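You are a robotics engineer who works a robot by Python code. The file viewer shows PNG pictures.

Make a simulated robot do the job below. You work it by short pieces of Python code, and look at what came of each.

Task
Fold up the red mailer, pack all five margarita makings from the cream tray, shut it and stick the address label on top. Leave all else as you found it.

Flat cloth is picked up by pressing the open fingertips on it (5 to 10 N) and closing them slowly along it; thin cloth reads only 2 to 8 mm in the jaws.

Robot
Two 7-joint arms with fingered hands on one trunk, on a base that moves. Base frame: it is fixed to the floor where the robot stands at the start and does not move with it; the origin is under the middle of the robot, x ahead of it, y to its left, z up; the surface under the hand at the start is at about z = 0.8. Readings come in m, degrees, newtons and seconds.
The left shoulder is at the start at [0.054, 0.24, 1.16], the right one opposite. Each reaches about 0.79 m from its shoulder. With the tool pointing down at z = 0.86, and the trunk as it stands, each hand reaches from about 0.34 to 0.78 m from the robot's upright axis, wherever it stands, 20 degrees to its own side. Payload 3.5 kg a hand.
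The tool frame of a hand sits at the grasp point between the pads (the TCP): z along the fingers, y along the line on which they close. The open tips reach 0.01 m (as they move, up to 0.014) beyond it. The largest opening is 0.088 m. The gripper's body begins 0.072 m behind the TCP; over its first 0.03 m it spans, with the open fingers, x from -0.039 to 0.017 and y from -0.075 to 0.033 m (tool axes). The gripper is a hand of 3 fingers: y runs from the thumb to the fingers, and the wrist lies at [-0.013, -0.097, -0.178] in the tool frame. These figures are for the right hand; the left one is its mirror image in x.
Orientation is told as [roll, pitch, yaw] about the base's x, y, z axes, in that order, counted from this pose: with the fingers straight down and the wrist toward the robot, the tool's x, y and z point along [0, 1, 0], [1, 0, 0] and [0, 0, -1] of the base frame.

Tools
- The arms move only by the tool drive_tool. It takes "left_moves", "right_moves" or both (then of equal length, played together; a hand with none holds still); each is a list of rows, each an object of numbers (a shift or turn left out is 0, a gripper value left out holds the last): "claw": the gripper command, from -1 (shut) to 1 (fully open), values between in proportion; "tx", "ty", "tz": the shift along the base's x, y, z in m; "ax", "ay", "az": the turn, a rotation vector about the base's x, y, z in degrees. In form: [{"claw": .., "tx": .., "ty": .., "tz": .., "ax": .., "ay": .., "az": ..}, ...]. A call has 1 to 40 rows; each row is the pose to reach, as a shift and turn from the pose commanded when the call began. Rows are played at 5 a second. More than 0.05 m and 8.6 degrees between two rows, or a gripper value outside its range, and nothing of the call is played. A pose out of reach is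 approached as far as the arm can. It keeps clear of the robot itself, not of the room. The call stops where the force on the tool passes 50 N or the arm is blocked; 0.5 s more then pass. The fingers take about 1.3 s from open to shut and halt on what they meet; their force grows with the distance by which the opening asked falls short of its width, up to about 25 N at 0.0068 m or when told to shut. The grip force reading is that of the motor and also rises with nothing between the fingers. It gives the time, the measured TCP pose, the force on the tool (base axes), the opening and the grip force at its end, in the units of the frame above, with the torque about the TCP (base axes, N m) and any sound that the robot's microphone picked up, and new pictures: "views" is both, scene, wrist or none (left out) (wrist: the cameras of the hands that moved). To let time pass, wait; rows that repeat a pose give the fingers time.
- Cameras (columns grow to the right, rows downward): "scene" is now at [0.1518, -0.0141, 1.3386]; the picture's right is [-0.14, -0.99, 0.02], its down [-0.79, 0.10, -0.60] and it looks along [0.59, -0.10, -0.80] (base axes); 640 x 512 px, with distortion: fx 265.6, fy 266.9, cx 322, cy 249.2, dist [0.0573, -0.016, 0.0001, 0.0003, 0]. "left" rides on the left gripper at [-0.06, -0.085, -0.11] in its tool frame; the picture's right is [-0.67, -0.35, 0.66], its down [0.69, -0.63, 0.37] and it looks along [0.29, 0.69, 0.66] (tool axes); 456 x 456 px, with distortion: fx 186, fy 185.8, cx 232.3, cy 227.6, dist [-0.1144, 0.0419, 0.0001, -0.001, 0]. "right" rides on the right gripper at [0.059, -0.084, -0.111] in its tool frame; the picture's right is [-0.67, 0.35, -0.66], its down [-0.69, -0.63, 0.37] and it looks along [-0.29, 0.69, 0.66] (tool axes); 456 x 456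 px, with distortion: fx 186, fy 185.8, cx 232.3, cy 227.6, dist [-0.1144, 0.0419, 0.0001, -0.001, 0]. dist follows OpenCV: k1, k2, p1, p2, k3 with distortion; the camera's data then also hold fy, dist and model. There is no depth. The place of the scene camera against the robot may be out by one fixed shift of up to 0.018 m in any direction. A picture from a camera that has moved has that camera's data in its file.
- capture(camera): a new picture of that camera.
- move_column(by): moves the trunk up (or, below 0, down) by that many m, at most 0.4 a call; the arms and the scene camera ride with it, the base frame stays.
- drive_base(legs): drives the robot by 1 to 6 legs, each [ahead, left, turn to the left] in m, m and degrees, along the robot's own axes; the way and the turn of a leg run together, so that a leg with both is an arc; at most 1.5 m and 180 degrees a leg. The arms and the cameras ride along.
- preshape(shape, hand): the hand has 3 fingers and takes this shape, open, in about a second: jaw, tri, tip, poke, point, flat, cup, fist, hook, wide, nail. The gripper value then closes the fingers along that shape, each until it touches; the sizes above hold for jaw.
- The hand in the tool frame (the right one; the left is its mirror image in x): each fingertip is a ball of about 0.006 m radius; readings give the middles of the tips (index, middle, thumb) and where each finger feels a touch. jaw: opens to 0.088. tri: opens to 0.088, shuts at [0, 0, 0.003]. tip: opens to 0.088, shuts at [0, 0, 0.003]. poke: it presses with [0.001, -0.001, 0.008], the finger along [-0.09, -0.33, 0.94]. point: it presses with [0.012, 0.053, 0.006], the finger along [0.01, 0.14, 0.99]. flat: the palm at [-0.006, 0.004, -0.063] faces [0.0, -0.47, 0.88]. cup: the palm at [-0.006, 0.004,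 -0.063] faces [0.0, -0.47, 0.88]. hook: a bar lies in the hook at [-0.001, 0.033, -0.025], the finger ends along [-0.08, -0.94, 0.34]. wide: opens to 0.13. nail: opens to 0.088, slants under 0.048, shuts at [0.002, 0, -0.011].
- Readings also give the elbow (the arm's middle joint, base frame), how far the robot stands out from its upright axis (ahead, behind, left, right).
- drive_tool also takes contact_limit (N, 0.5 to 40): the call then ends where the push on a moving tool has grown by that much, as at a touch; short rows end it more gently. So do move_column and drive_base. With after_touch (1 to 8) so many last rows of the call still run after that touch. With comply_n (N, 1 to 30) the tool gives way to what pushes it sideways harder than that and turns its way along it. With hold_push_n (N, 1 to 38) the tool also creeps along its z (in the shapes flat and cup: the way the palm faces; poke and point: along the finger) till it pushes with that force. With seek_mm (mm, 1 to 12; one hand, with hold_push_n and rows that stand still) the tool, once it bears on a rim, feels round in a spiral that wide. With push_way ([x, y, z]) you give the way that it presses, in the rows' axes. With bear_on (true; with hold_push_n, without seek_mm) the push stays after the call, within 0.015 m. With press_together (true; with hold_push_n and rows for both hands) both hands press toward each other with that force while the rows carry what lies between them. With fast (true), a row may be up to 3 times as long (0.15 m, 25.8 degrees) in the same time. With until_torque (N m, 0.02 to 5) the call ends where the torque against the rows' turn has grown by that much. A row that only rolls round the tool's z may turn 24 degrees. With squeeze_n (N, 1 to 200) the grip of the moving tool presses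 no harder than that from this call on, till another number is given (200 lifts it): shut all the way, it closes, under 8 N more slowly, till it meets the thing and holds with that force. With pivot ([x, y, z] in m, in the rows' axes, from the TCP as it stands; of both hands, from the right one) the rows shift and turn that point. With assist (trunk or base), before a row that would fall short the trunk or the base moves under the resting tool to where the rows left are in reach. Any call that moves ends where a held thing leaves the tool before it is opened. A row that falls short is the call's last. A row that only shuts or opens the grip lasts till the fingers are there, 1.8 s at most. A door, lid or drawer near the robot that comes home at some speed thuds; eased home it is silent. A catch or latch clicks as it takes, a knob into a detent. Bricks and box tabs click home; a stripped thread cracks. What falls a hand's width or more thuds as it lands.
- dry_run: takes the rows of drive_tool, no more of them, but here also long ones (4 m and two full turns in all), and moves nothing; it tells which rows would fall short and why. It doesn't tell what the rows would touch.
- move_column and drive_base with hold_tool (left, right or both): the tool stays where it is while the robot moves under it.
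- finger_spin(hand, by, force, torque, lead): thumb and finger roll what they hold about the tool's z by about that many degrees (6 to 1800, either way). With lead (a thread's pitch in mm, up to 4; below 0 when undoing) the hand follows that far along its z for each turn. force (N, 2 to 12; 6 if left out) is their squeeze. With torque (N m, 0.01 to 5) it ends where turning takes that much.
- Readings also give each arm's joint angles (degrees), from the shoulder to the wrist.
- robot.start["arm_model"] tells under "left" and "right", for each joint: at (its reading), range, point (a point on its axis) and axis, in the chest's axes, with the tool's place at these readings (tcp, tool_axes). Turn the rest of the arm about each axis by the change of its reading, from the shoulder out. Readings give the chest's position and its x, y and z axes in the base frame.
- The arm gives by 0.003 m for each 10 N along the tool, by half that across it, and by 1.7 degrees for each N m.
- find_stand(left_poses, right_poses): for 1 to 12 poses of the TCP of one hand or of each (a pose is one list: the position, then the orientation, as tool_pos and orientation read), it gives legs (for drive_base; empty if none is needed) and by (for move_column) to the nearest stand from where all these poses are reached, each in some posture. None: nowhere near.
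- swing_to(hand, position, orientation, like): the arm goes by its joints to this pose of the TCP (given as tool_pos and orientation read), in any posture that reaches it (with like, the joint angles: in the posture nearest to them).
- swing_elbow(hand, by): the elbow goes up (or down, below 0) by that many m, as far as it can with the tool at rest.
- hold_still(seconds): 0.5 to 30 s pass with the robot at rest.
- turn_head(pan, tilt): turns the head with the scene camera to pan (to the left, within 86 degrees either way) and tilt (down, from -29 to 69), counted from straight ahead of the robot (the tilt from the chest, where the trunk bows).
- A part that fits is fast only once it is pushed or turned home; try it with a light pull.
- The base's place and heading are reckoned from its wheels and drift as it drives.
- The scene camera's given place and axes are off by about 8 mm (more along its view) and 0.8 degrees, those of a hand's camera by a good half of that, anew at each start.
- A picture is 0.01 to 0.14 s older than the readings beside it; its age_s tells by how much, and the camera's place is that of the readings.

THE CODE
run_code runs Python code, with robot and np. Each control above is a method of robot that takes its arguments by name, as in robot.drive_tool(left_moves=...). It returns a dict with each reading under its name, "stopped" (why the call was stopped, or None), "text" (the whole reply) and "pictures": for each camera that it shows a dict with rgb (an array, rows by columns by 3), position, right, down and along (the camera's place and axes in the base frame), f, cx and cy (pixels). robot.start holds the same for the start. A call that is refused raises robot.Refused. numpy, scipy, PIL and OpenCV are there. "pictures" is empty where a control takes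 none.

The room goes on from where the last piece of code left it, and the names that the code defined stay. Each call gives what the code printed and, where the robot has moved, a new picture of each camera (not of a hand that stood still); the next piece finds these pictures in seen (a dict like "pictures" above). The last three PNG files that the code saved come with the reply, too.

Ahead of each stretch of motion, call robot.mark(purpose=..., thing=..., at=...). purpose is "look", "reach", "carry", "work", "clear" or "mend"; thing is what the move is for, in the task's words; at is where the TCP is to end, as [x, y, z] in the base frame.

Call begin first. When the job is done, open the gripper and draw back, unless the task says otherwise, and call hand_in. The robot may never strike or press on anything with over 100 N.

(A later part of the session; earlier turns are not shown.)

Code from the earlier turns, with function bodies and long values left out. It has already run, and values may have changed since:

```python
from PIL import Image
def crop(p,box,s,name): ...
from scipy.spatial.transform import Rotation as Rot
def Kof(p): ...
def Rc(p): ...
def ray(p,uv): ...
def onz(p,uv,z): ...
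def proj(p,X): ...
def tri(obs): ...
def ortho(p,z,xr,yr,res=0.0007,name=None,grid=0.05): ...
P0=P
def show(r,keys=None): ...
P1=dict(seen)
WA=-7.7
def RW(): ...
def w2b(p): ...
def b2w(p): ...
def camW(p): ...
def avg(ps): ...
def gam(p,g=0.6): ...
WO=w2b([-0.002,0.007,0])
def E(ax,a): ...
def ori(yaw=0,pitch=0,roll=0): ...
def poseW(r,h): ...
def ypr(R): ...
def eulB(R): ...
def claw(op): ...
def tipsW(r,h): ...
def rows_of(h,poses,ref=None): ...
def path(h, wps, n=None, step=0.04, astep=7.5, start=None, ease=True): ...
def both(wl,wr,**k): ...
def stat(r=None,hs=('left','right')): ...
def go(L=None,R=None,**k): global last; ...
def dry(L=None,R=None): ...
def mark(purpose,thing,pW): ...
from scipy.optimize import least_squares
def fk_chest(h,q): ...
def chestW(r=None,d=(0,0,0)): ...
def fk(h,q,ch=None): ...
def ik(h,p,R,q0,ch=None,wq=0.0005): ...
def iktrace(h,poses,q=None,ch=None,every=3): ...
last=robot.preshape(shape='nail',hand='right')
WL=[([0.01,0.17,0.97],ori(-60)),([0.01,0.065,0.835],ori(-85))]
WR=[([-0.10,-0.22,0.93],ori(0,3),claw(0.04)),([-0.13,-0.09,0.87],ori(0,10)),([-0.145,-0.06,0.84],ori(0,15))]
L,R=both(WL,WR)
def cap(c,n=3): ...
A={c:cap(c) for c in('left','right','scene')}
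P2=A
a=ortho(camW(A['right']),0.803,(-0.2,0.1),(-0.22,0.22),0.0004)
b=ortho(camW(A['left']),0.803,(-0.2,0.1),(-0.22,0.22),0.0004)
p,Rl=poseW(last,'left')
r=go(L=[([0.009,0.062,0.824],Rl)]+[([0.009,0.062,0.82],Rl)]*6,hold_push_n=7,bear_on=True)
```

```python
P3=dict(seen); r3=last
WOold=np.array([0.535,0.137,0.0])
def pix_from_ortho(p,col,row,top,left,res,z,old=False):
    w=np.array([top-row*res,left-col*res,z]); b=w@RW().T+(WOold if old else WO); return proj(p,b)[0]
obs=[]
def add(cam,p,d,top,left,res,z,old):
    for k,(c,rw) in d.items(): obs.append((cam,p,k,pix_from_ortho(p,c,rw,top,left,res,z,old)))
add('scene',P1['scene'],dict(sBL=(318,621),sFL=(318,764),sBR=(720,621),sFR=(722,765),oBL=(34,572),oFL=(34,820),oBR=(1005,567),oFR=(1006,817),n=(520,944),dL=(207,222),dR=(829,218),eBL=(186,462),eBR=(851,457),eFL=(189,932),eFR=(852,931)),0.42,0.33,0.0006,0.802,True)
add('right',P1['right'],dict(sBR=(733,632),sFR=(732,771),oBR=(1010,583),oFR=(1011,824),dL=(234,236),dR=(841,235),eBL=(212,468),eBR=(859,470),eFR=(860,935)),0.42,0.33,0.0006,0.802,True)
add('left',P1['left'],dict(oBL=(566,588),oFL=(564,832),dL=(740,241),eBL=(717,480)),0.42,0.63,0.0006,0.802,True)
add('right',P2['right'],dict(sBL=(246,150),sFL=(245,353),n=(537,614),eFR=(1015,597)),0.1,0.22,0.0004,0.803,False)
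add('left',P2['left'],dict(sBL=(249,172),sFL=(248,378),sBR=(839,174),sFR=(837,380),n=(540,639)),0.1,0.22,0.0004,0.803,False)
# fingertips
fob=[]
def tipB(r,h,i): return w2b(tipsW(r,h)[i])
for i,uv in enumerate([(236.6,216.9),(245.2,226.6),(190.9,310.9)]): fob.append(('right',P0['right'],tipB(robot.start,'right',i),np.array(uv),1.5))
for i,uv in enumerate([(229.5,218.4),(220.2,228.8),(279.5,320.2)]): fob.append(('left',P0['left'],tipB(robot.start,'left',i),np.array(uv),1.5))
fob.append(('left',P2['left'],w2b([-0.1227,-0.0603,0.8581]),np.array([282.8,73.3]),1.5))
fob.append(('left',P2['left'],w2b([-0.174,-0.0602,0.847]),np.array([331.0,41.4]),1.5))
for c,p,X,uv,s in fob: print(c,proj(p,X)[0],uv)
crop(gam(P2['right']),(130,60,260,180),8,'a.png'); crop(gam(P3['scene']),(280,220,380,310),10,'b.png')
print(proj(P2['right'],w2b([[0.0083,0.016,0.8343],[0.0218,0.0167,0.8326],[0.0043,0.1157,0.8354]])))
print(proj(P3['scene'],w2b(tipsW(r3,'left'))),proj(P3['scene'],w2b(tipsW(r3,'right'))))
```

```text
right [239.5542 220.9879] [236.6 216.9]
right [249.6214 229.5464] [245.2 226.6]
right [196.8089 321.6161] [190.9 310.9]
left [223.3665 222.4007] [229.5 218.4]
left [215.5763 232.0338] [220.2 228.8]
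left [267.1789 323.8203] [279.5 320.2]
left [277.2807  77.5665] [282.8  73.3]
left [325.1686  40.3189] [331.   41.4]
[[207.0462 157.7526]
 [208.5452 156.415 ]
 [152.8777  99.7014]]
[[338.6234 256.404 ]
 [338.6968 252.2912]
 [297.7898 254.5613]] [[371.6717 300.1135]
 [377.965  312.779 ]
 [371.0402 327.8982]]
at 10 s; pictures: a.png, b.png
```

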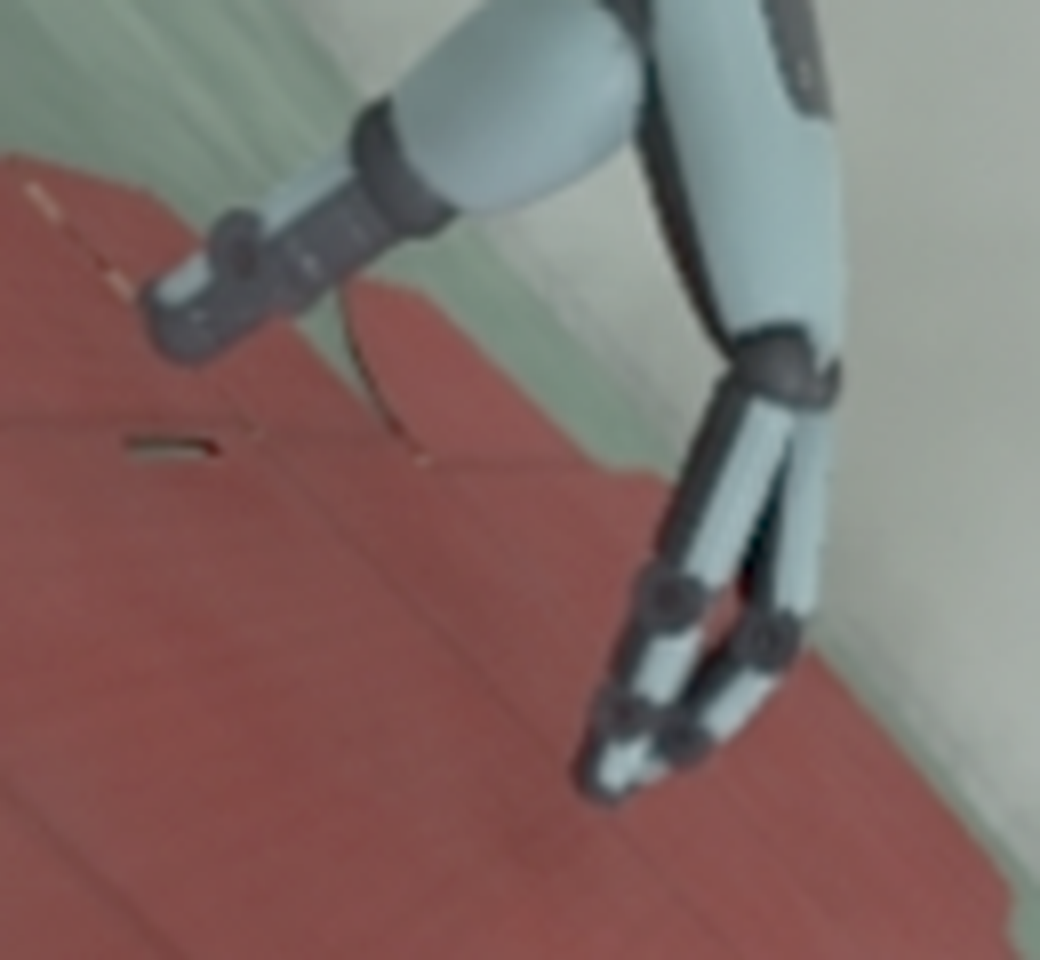

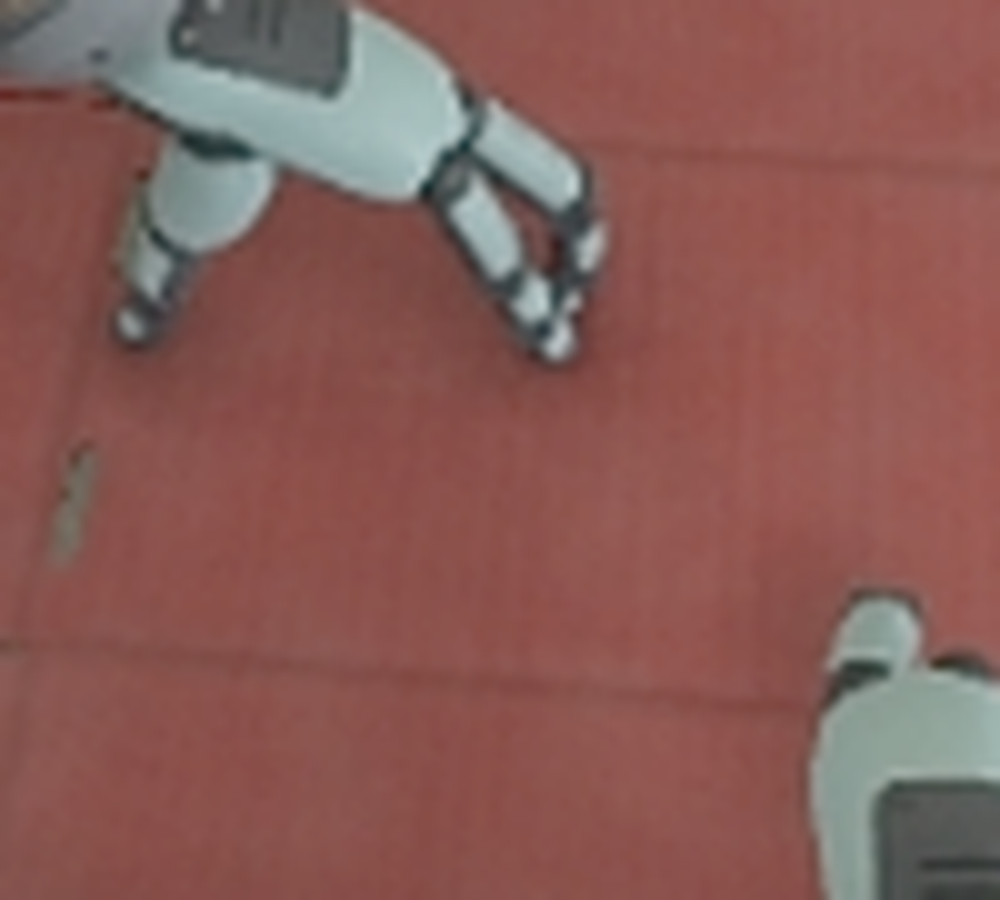

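```python
fob+= [('right',P2['right'],w2b([0.0083,0.016,0.8343]),np.array([204.9,156.4]),1.0),('right',P2['right'],w2b([0.0043,0.1157,0.8354]),np.array([152.6,99.8]),1.0),
 ('scene',P3['scene'],tipB(r3,'left',0),np.array([335.2,253.8]),0.7),('scene',P3['scene'],tipB(r3,'left',2),np.array([293,252.1]),0.7)]
CAL={c:np.zeros(6) for c in('left','right','scene')}
def corr(p,x):
    q=dict(p); R=Rc(p); U,_,V=np.linalg.svd(R); R=U@V
    q['position']=np.array(p['position'])+R@x[:3]; R2=R@Rot.from_rotvec(x[3:]).as_matrix()
    q['right'],q['down'],q['along']=R2.T; return q
names=['su','sv','ou','ov','nu','du','dv','eBu','eFu','ev']; g0=np.array([0.041,0.118,0.073,0.284,-0.146,0.28,0.182,0.142,-0.142,0.194])
def feat(k,g):
    G=dict(zip(names,g)); s=1 if k[-1]=='L' else -1
    if k=='n': return [G['nu'],0]
    if k[0]=='s': return [G['su']*(1 if k[1]=='B' else -1),s*G['sv']]
    if k[0]=='o': return [G['ou']*(1 if k[1]=='B' else -1),s*G['ov']]
    if k[0]=='d': return [G['du'],s*G['dv']]
    if k[0]=='e': return [G['eBu'] if k[1]=='B' else G['eFu'],s*G['ev']]
def resid(x):
    cal={'left':x[0:6],'right':x[6:12],'scene':x[12:18]}; pose=x[18:21]; g=x[21:]; out=[]
    for c,p,k,uv in obs:
        f=np.r_[feat(k,g),0]; w=E('z',pose[2])@f+np.r_[pose[:2],0.8025]
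        out+=list((proj(corr(p,cal[c]),w2b(w))[0]-uv)/0.6)
    for c,p,X,uv,s in fob: out+=list((proj(corr(p,cal[c]),X)[0]-uv)/s)
    for c,sp,sa in(('left',0.004,0.008),('right',0.004,0.008),('scene',0.012,0.014)): out+=list(cal[c][:3]/sp)+list(cal[c][3:]/sa)
    return np.array(out)
s=least_squares(resid,np.r_[np.zeros(21),g0],loss='soft_l1',x_scale=np.r_[np.full(20,0.001),0.1,np.full(10,0.001)])
x=s.x; print(x[:18].reshape(3,6)); print(x[18:21],dict(zip(names,x[21:].round(4)))); print(resid(x).round(1))
CAL={'left':x[0:6],'right':x[6:12],'scene':x[12:18]}
def CW(p,c): return camW(corr(p,CAL[c]))
pl=CW(P2['left'],'left')
def onv(p,uv,v):
    d=ray(p,uv); o=np.array(p['position']); t=(v-o[1])/d[:,1]; return (o+d*t[:,None]).squeeze()
for nm,c in dict(thumbball=(812,335),nailtip=(785,400),nailroot=(858,352),thumbknuckle=(1025,100),knbot=(1050,150),idxball=(430,590),idxnail=(455,640),idxdip=(340,625)).items():
    print(nm,onv(pl,[230+c[0]/8-0.5,c[1]/8-0.5],-0.0602))
```

```text
[[-0.006   0.0037  0.0008  0.0007  0.0008 -0.0025]
 [ 0.0038  0.0052 -0.0066  0.0003 -0.0012 -0.0012]
 [ 0.008   0.0069  0.0011 -0.0004  0.0032  0.0052]]
[-0.0029  0.0008 -0.1575] {'su': np.float64(0.0419), 'sv': np.float64(0.1197), 'ou': np.float64(0.0736), 'ov': np.float64(0.2885), 'nu': np.float64(-0.1478), 'du': np.float64(0.282), 'dv': np.float64(0.1845), 'eBu': np.float64(0.1399), 'eFu': np.float64(-0.1403), 'ev': np.float64(0.1967)}
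[-0.4  1.1 -0.1  0.7  0.5  0.7 -0.2 -0.2 -0.3  0.  -0.   0.1  0.3  0.5  0.1 -0.   0.2 -0.1  0.1 -0.4 -0.  -0.1  0.6 -0.5 -0.3  0.1 -0.   0.1 -0.2 -0.6 -0.3
  0.   0.3 -0.   0.6 -0.2 -0.5 -0.4  0.2 -0.2 -0.3  0.2 -0.4  0.1  0.   0.6  0.1 -1.6 -0.4 -0.   0.1 -0.5  0.2  0.4 -0.3 -0.6  0.2  0.5 -0.3  0.8 -0.4  0.6
  0.2  1.2 -0.1  0.4  0.   0.2  0.2  0.4  0.3  0.3 -0.4  0.2 -0.5 -0.5  0.3 -1.4  1.4 -1.3 -0.1  0.2  0.8 -0.3 -1.8 -0.9  0.6  0.4  1.  -3.8  0.5 -0.4  0.1
 -0.3 -1.  -0.6  0.8 -0.5 -1.5  0.9  0.2  0.1  0.1 -0.3  0.9  1.3 -1.6  0.  -0.2 -0.1  0.7  0.6  0.1 -0.   0.2  0.4]
thumbball [-0.1718 -0.0602  0.8443]
nailtip [-0.1673 -0.0602  0.8413]
nailroot [-0.1762 -0.0602  0.8384]
thumbknuckle [-0.196  -0.0602  0.8431]
knbot [-0.1982 -0.0602  0.8369]
idxball [-0.1226 -0.0602  0.8589]
idxnail [-0.1224 -0.0602  0.852 ]
idxdip [-0.1117 -0.0602  0.8644]
at 10 s; pictures: none, as the robot has not moved
```

```python
WO=w2b([x[18],x[19],0]); WA=WA+x[20]; print(WO,WA)
ortho(CW(P1['scene'],'scene'),0.8025,(-0.2,0.42),(-0.33,0.33),0.0005,'a.png',grid=0.02)
a=ortho(CW(P2['right'],'right'),0.8025,(-0.19,-0.05),(-0.22,0.16),0.0003,grid=0.02); b=ortho(CW(P3['left'],'left'),0.8025,(-0.19,0.1),(-0.22,0.16),0.0003,grid=0.02)
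Image.fromarray(np.vstack([a,b])).save('b.png'); stat()
```

```text
[0.5311 0.1454 0.    ] -7.857544216761344
t 10.0 stopped: None
  left W [0.0115 0.0611 0.8116] ypr [-84.6   0.6   0.1] F [-0.3  1.2  6.4] gap 0.0872 grip 0.0
  right W [-0.1422 -0.0619  0.8419] ypr [-0.  14.8  0. ] F [0.2 0.2 0.4] gap 0.0408 grip 0.1
  > left_mean force: [0.18, 0.74, 4.56]
  > left_still pressing with: 7
  > left_touch: [-, [0.008, 0.0532, 0.0092], -]
  > right_mean force: [0.19, -0.02, 0.19]
  > left joints allow a turn about the tool's z of: [60.0, -100.0]
at 10 s; pictures: a.png, b.png
```

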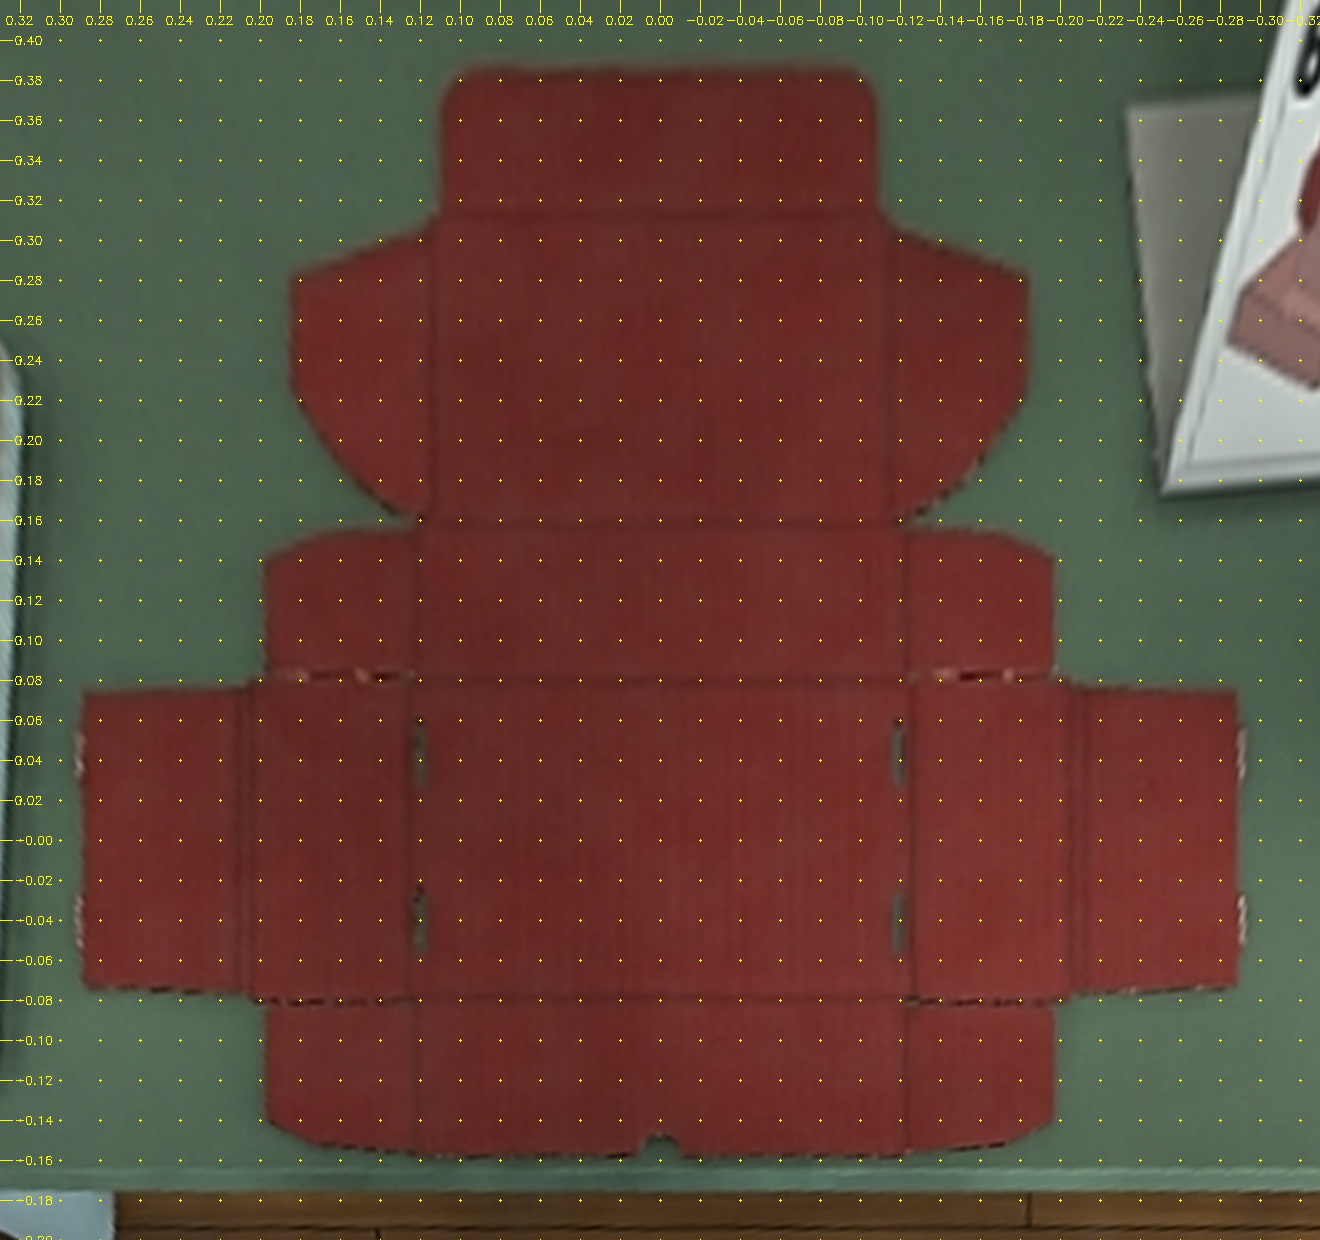

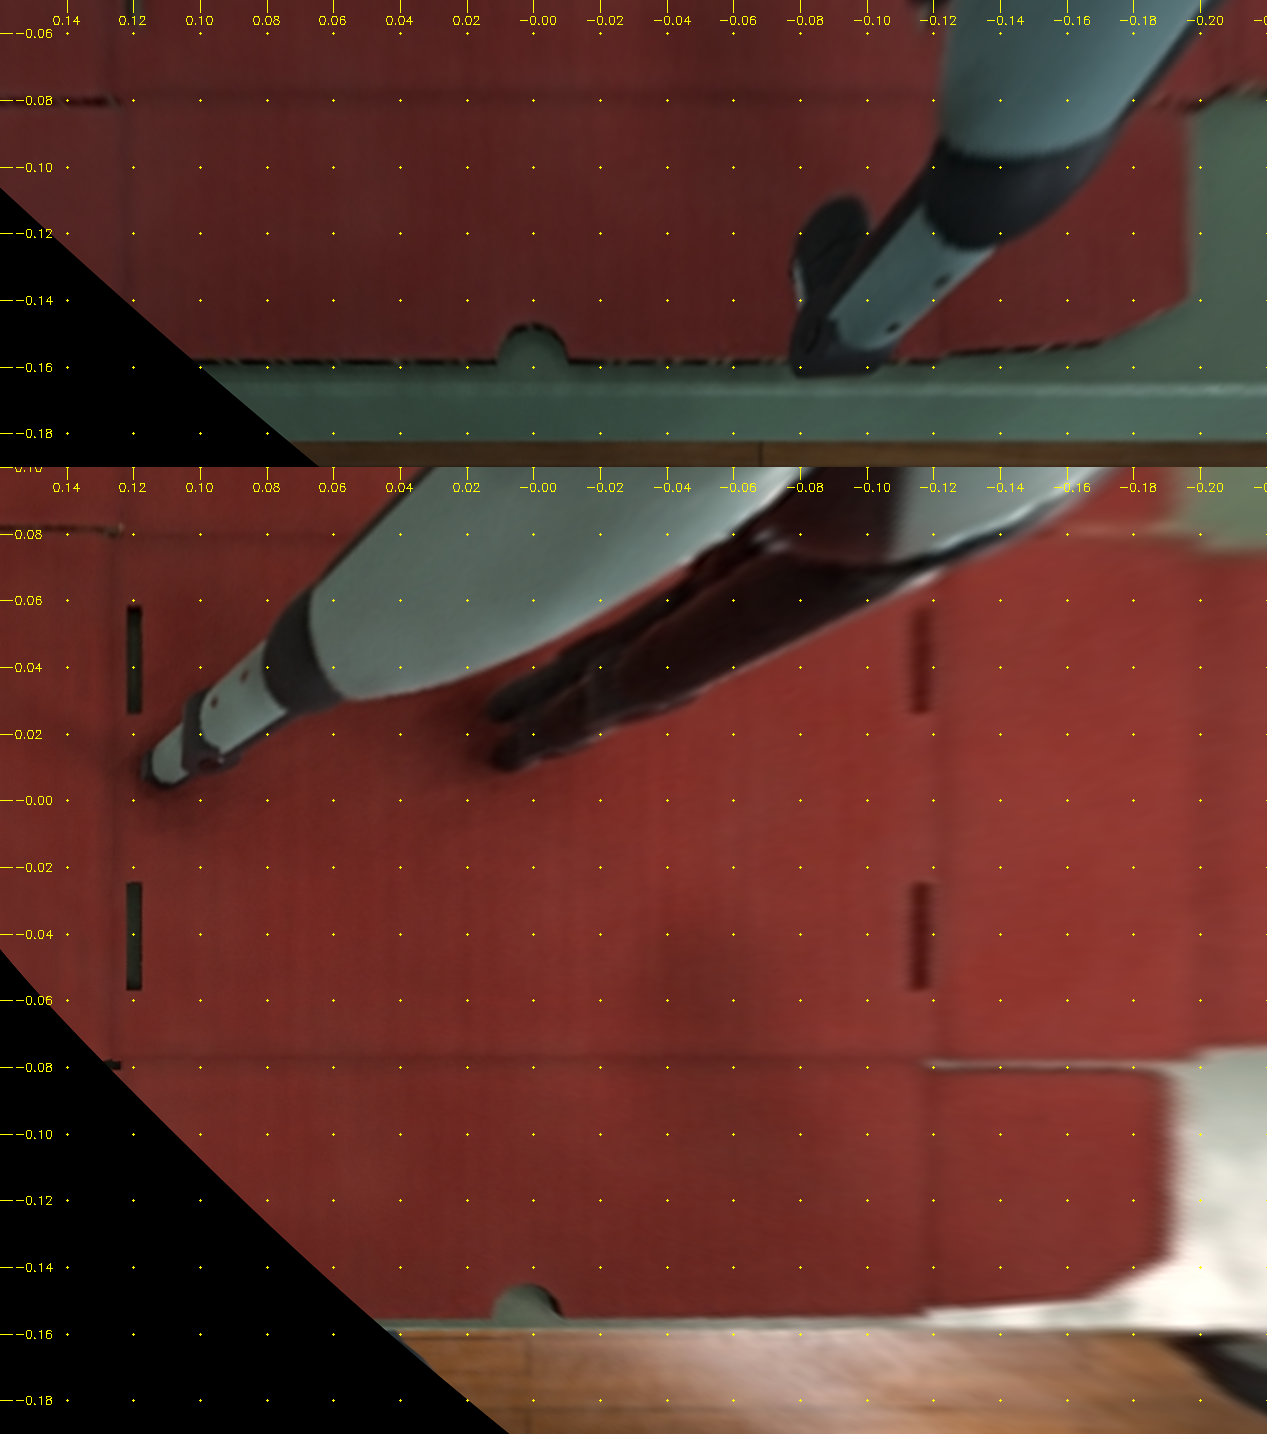

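```python
p,Rl=poseW(last,'left'); R2=ori(-84.6,1.9)
mark("work","red mailer",p+[-0.03,0,0])
L=[(p+[-d,0,-0.001],R2) for d in(0.001,0.008,0.017,0.025,0.03)]
r=go(L=L,hold_push_n=7,bear_on=True)
print(tipsW(r,'left'))
A={c:cap(c,2) for c in('right','scene')}
ortho(CW(A['scene'],'scene'),0.8025,(-0.22,0.40),(-0.33,0.33),0.0006,'a.png',grid=0.02)
ortho(CW(A['right'],'right'),0.8025,(-0.22,0.06),(-0.22,0.16),0.0003,'b.png',grid=0.02);
```

```text
t 11.5 stopped: None
  left W [-0.0179  0.059   0.8104] ypr [-84.5   1.7   0.3] F [4.1 0.9 8.3] gap 0.0871 grip 0.0
  > left_still pressing with: 7
  > left_touch: [-, [0.0077, 0.055, 0.0089], [-0.0001, -0.0501, 0.0061]]
  > left joints allow a turn about the tool's z of: [210.0, -90.0]
[[-0.0181  0.0094  0.8104]
 [-0.0032  0.0082  0.8089]
 [-0.023   0.1096  0.8078]]
at 12 s; pictures: scene, left, a.png, b.png
```

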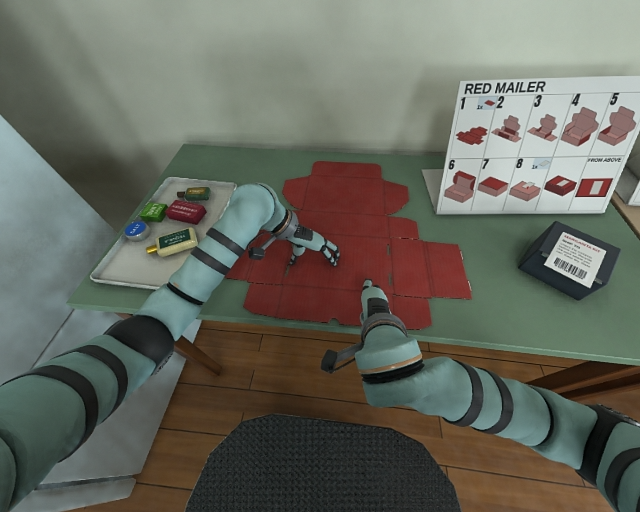

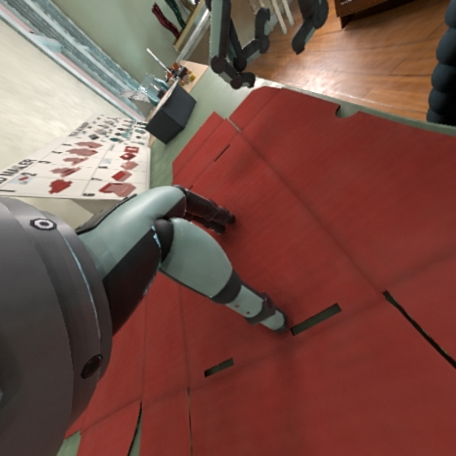

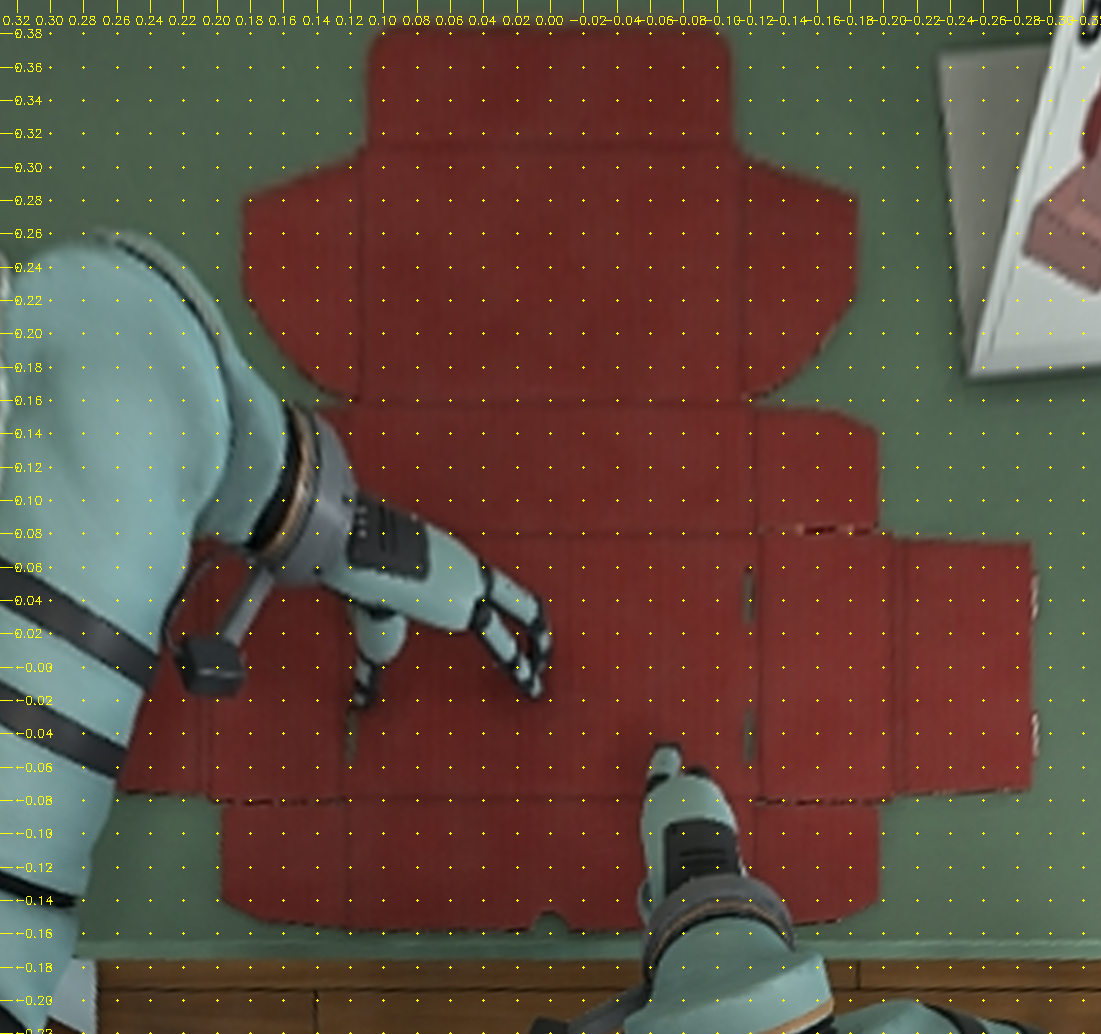

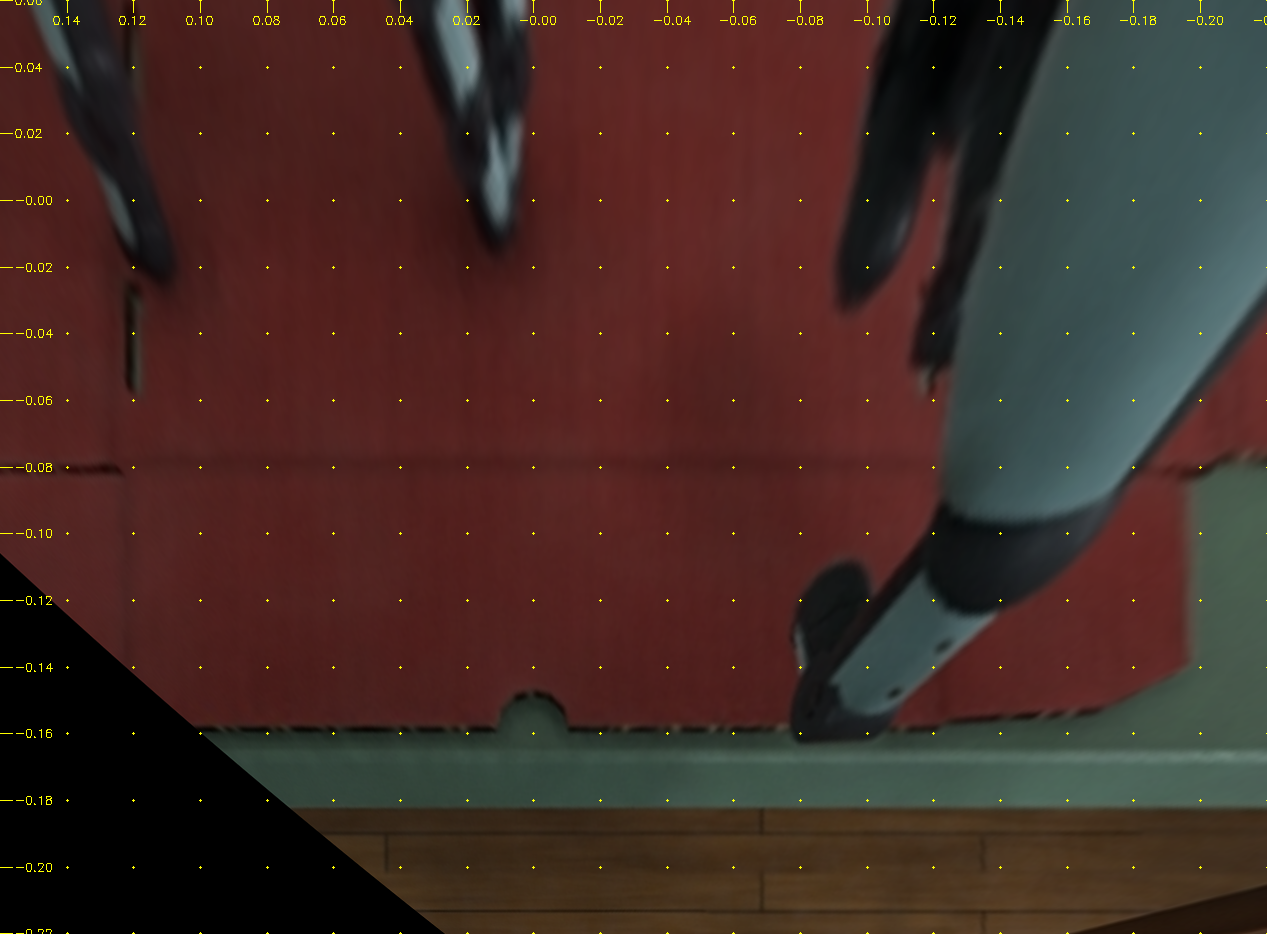

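```python
def tcp_for(pt,R,off): return np.array(pt,float)-R@np.array(off)
TH=np.array(last['right_fingertips'][2]); print(TH)
Rr=ori(0,7)
tgt=tcp_for([-0.168,-0.06,0.812],Rr,TH)
mark("reach","red mailer front wall",tgt-[0,0,0.005])
r=go(R=path('right',[(tgt,Rr)],step=0.015))
r=go(R=[(tgt-[0,0,0.002],Rr)]*4,hold_push_n=2.5,push_way=[0,0,-1])
print(tipsW(r,'right'),r['right_fingertips'])
A={c:cap(c,4) for c in('left','right')}
crop(gam(A['left']),(250,40,370,140),10,'a.png'); crop(gam(A['right']),(170,220,290,345),8,'b.png')
```

```text
[ 0.0007 -0.0266 -0.0124]
t 12.6 stopped: None
  right W [-0.1399 -0.0595  0.8006] ypr [-0.   7.3  0. ] F [-0.3 -0.1  0.6] gap 0.0408 grip 0.1
  > left_still pressing with: 7
  > left_touch: [-, [0.0082, 0.0527, 0.0088], [0.0001, -0.0503, 0.0063]]
  > right joints allow a turn about the tool's z of: [50.0, -100.0]
t 13.6 stopped: None
  right W [-0.1413 -0.0622  0.7981] ypr [-0.1  6.8 -0.2] F [ 0.3 -0.2 -0.6] gap 0.0408 grip 0.1
  > left_mean force: [0.76, -1.46, 6.53]
  > left_still pressing with: 7
  > left_touch: [-, [0.0081, 0.0519, 0.009], [-0.0004, -0.0499, 0.0071]]
  > right_mean force: [-0.22, -0.21, 0.22]
  > right joints allow a turn about the tool's z of: [50.0, -100.0]
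[[-0.1168 -0.0614  0.8111]
 [-0.1484 -0.0694  0.8379]
 [-0.1692 -0.0613  0.8073]] [[0.0008, 0.0258, -0.01], [-0.0074, -0.0023, -0.0403], [0.0007, -0.0266, -0.0124]]
at 14 s; pictures: scene, right, a.png, b.png
```

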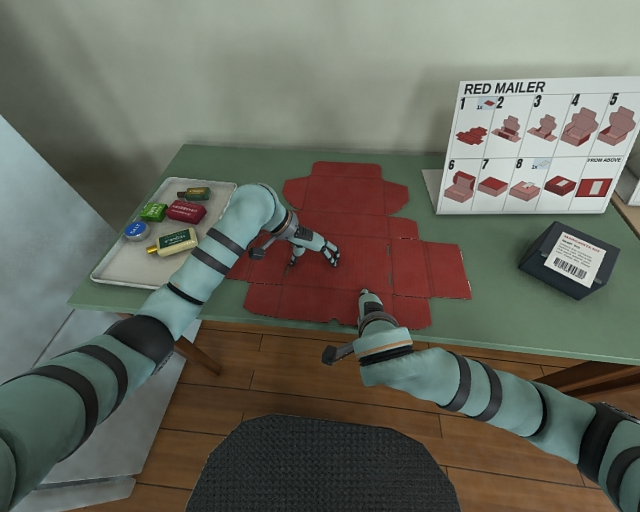

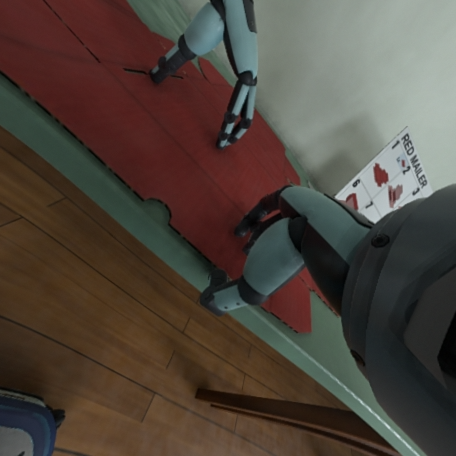

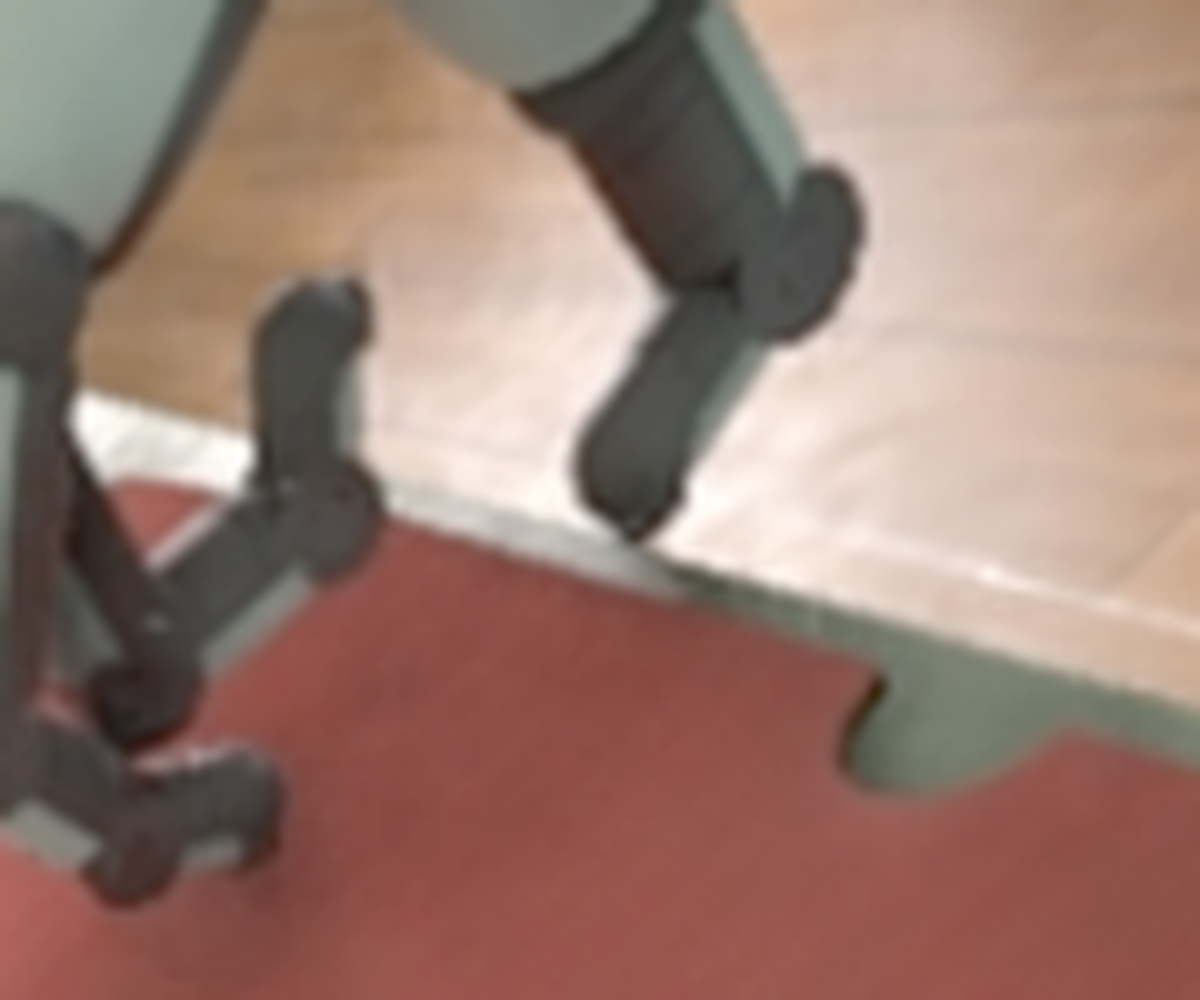

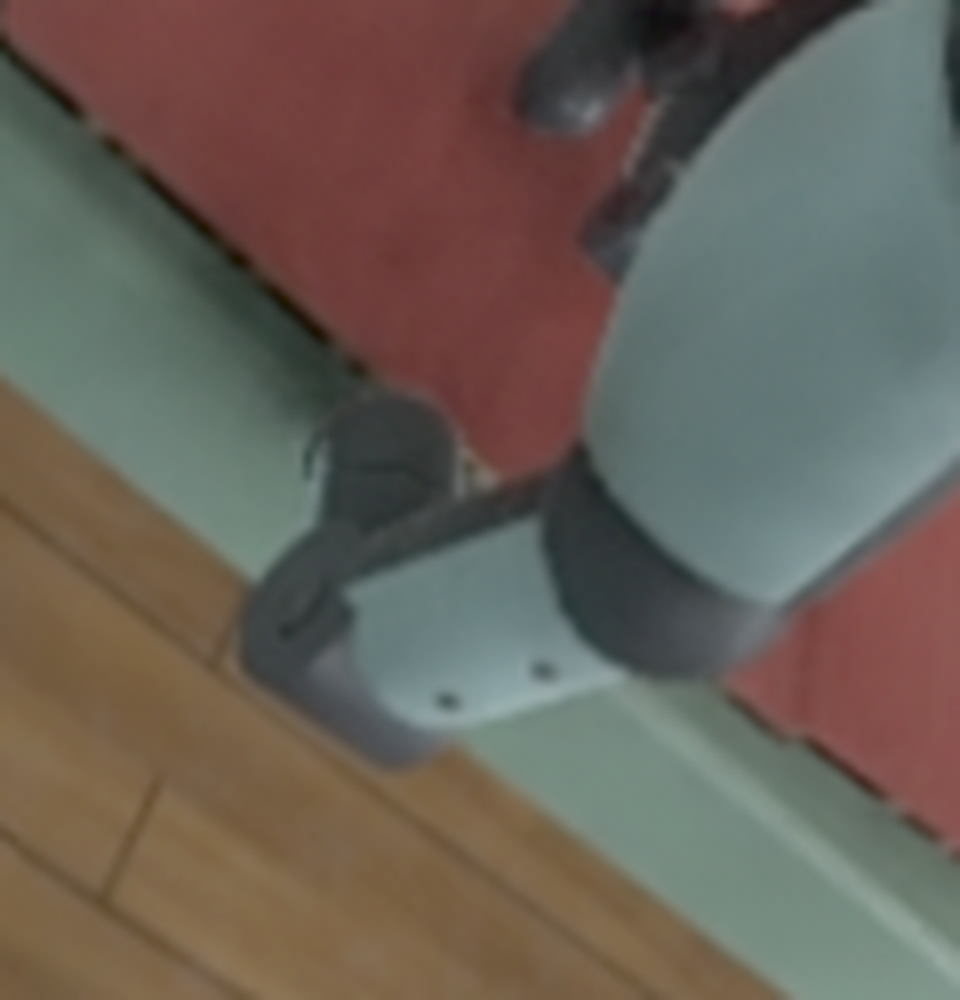

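```python
p,Rr=poseW(last,'right')
r=go(R=[(p+[0.002,0,-0.002],Rr),(p+[0.002,0,-0.004],Rr),(p+[0.002,0,-0.006],Rr)],contact_limit=2)
print(tipsW(r,'right'),r['right_fingertips'])
A={c:cap(c,4) for c in('left','right')}
crop(gam(A['left']),(250,40,370,140),10,'a.png')
```

```text
t 14.6 stopped: stopped in row 2 (right hand): the force on the tool changed by as much as was asked; the commanded pose now lies on the row's line, as far along as the tool got
  right W [-0.1395 -0.061   0.7983] ypr [-0.1  6.7 -0.2] F [-0.1  0.6  2.5] gap 0.0398 grip 0.0
  > left_still pressing with: 7
  > left_touch: [-, [0.0079, 0.0516, 0.0098], [0.0006, -0.0505, 0.007]]
  > right_touch: [-, -, [-0.0017, -0.0257, -0.0049]]
  > right joints allow a turn about the tool's z of: [50.0, -90.0]
  > stopped in row 2 (right hand): the force on the tool changed by as much as was asked; the commanded pose now lies on the row's line, as far along as the tool got
[[-0.1151 -0.0602  0.8112]
 [-0.1465 -0.0682  0.8381]
 [-0.168  -0.0591  0.806 ]] [[0.0008, 0.0258, -0.01], [-0.0074, -0.0023, -0.0403], [0.0018, -0.0274, -0.011]]
at 15 s; pictures: scene, left, a.png
```

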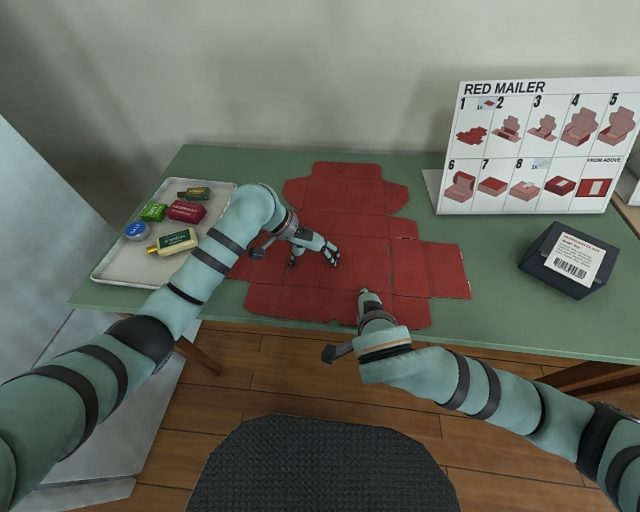

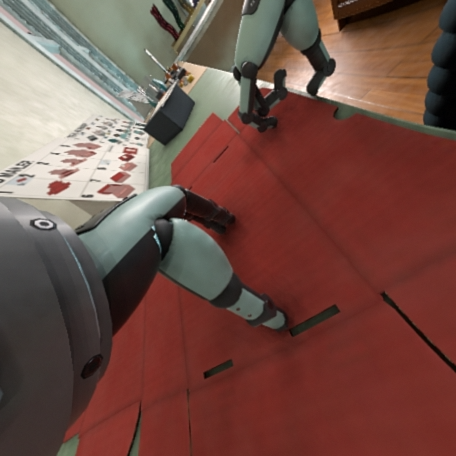

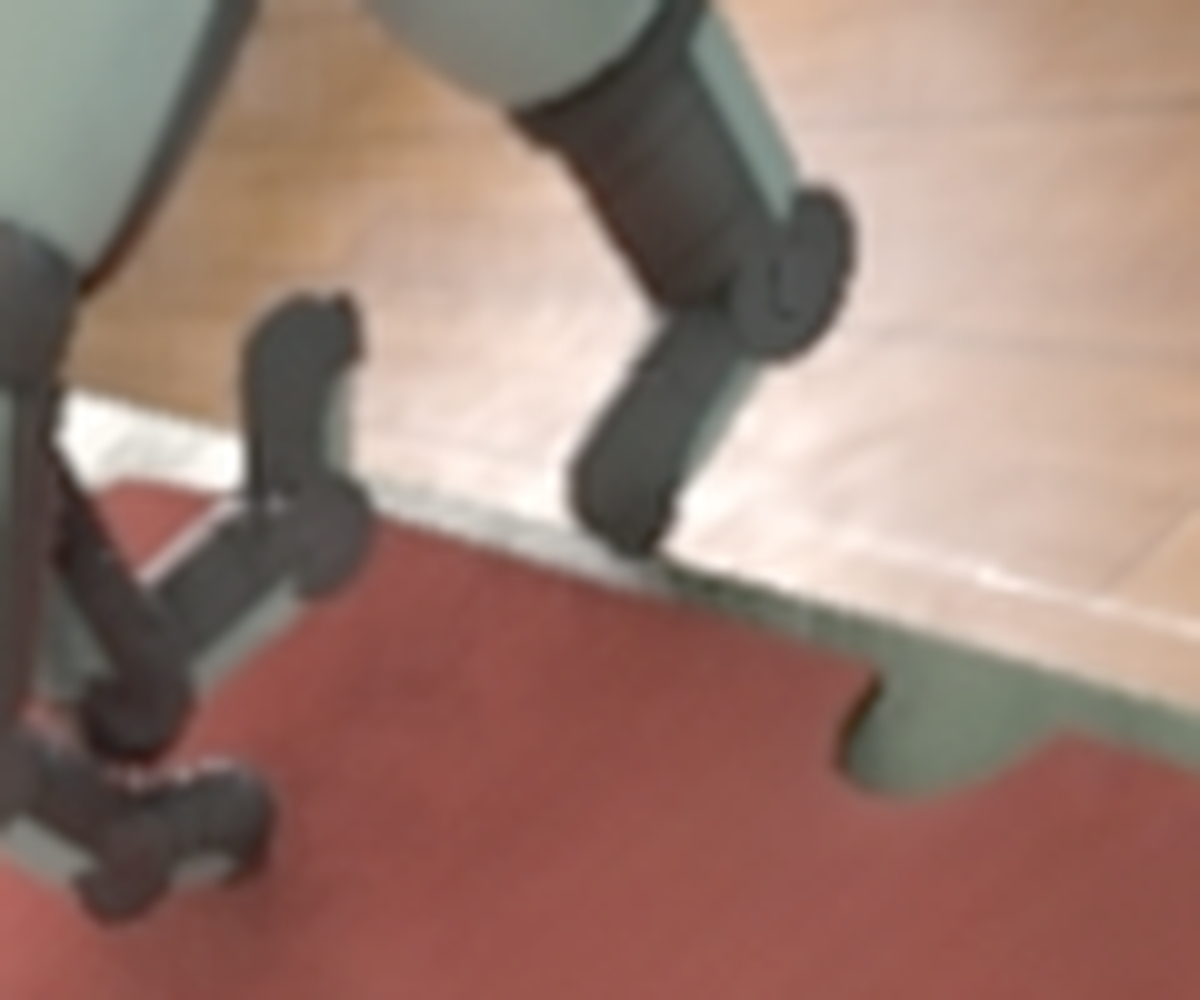

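```python
p,Rr=poseW(last,'right')
mark("work","red mailer front wall",p+[0.009,0,0])
r=go(R=[(p+[d,0,0],Rr) for d in(0.003,0.006,0.009)],hold_push_n=2.5,push_way=[0,0,-1])
print(tipsW(r,'right'),r['right_fingertips'])
A={c:cap(c,4) for c in('left','right')}
crop(gam(A['left']),(250,40,370,140),10,'a.png'); crop(gam(A['right']),(130,190,290,345),7,'b.png')
```

```text
t 15.7 stopped: None
  right W [-0.1328 -0.0597  0.799 ] ypr [-0.   6.7 -0.1] F [-4.   1.1  2.6] gap 0.04 grip 0.1
  > left_still pressing with: 7
  > left_touch: [-, [0.0075, 0.0508, 0.0104], [-0.002, -0.0534, 0.007]]
  > right_touch: [-, -, [-0.0002, -0.0224, -0.0058]]
  > right joints allow a turn about the tool's z of: [50.0, -90.0]
[[-0.1084 -0.0589  0.8119]
 [-0.1398 -0.067   0.8388]
 [-0.1608 -0.0594  0.8068]] [[0.0008, 0.0258, -0.01], [-0.0074, -0.0023, -0.0403], [0.0002, -0.0269, -0.011]]
at 18 s; pictures: scene, right, left, a.png, b.png
```

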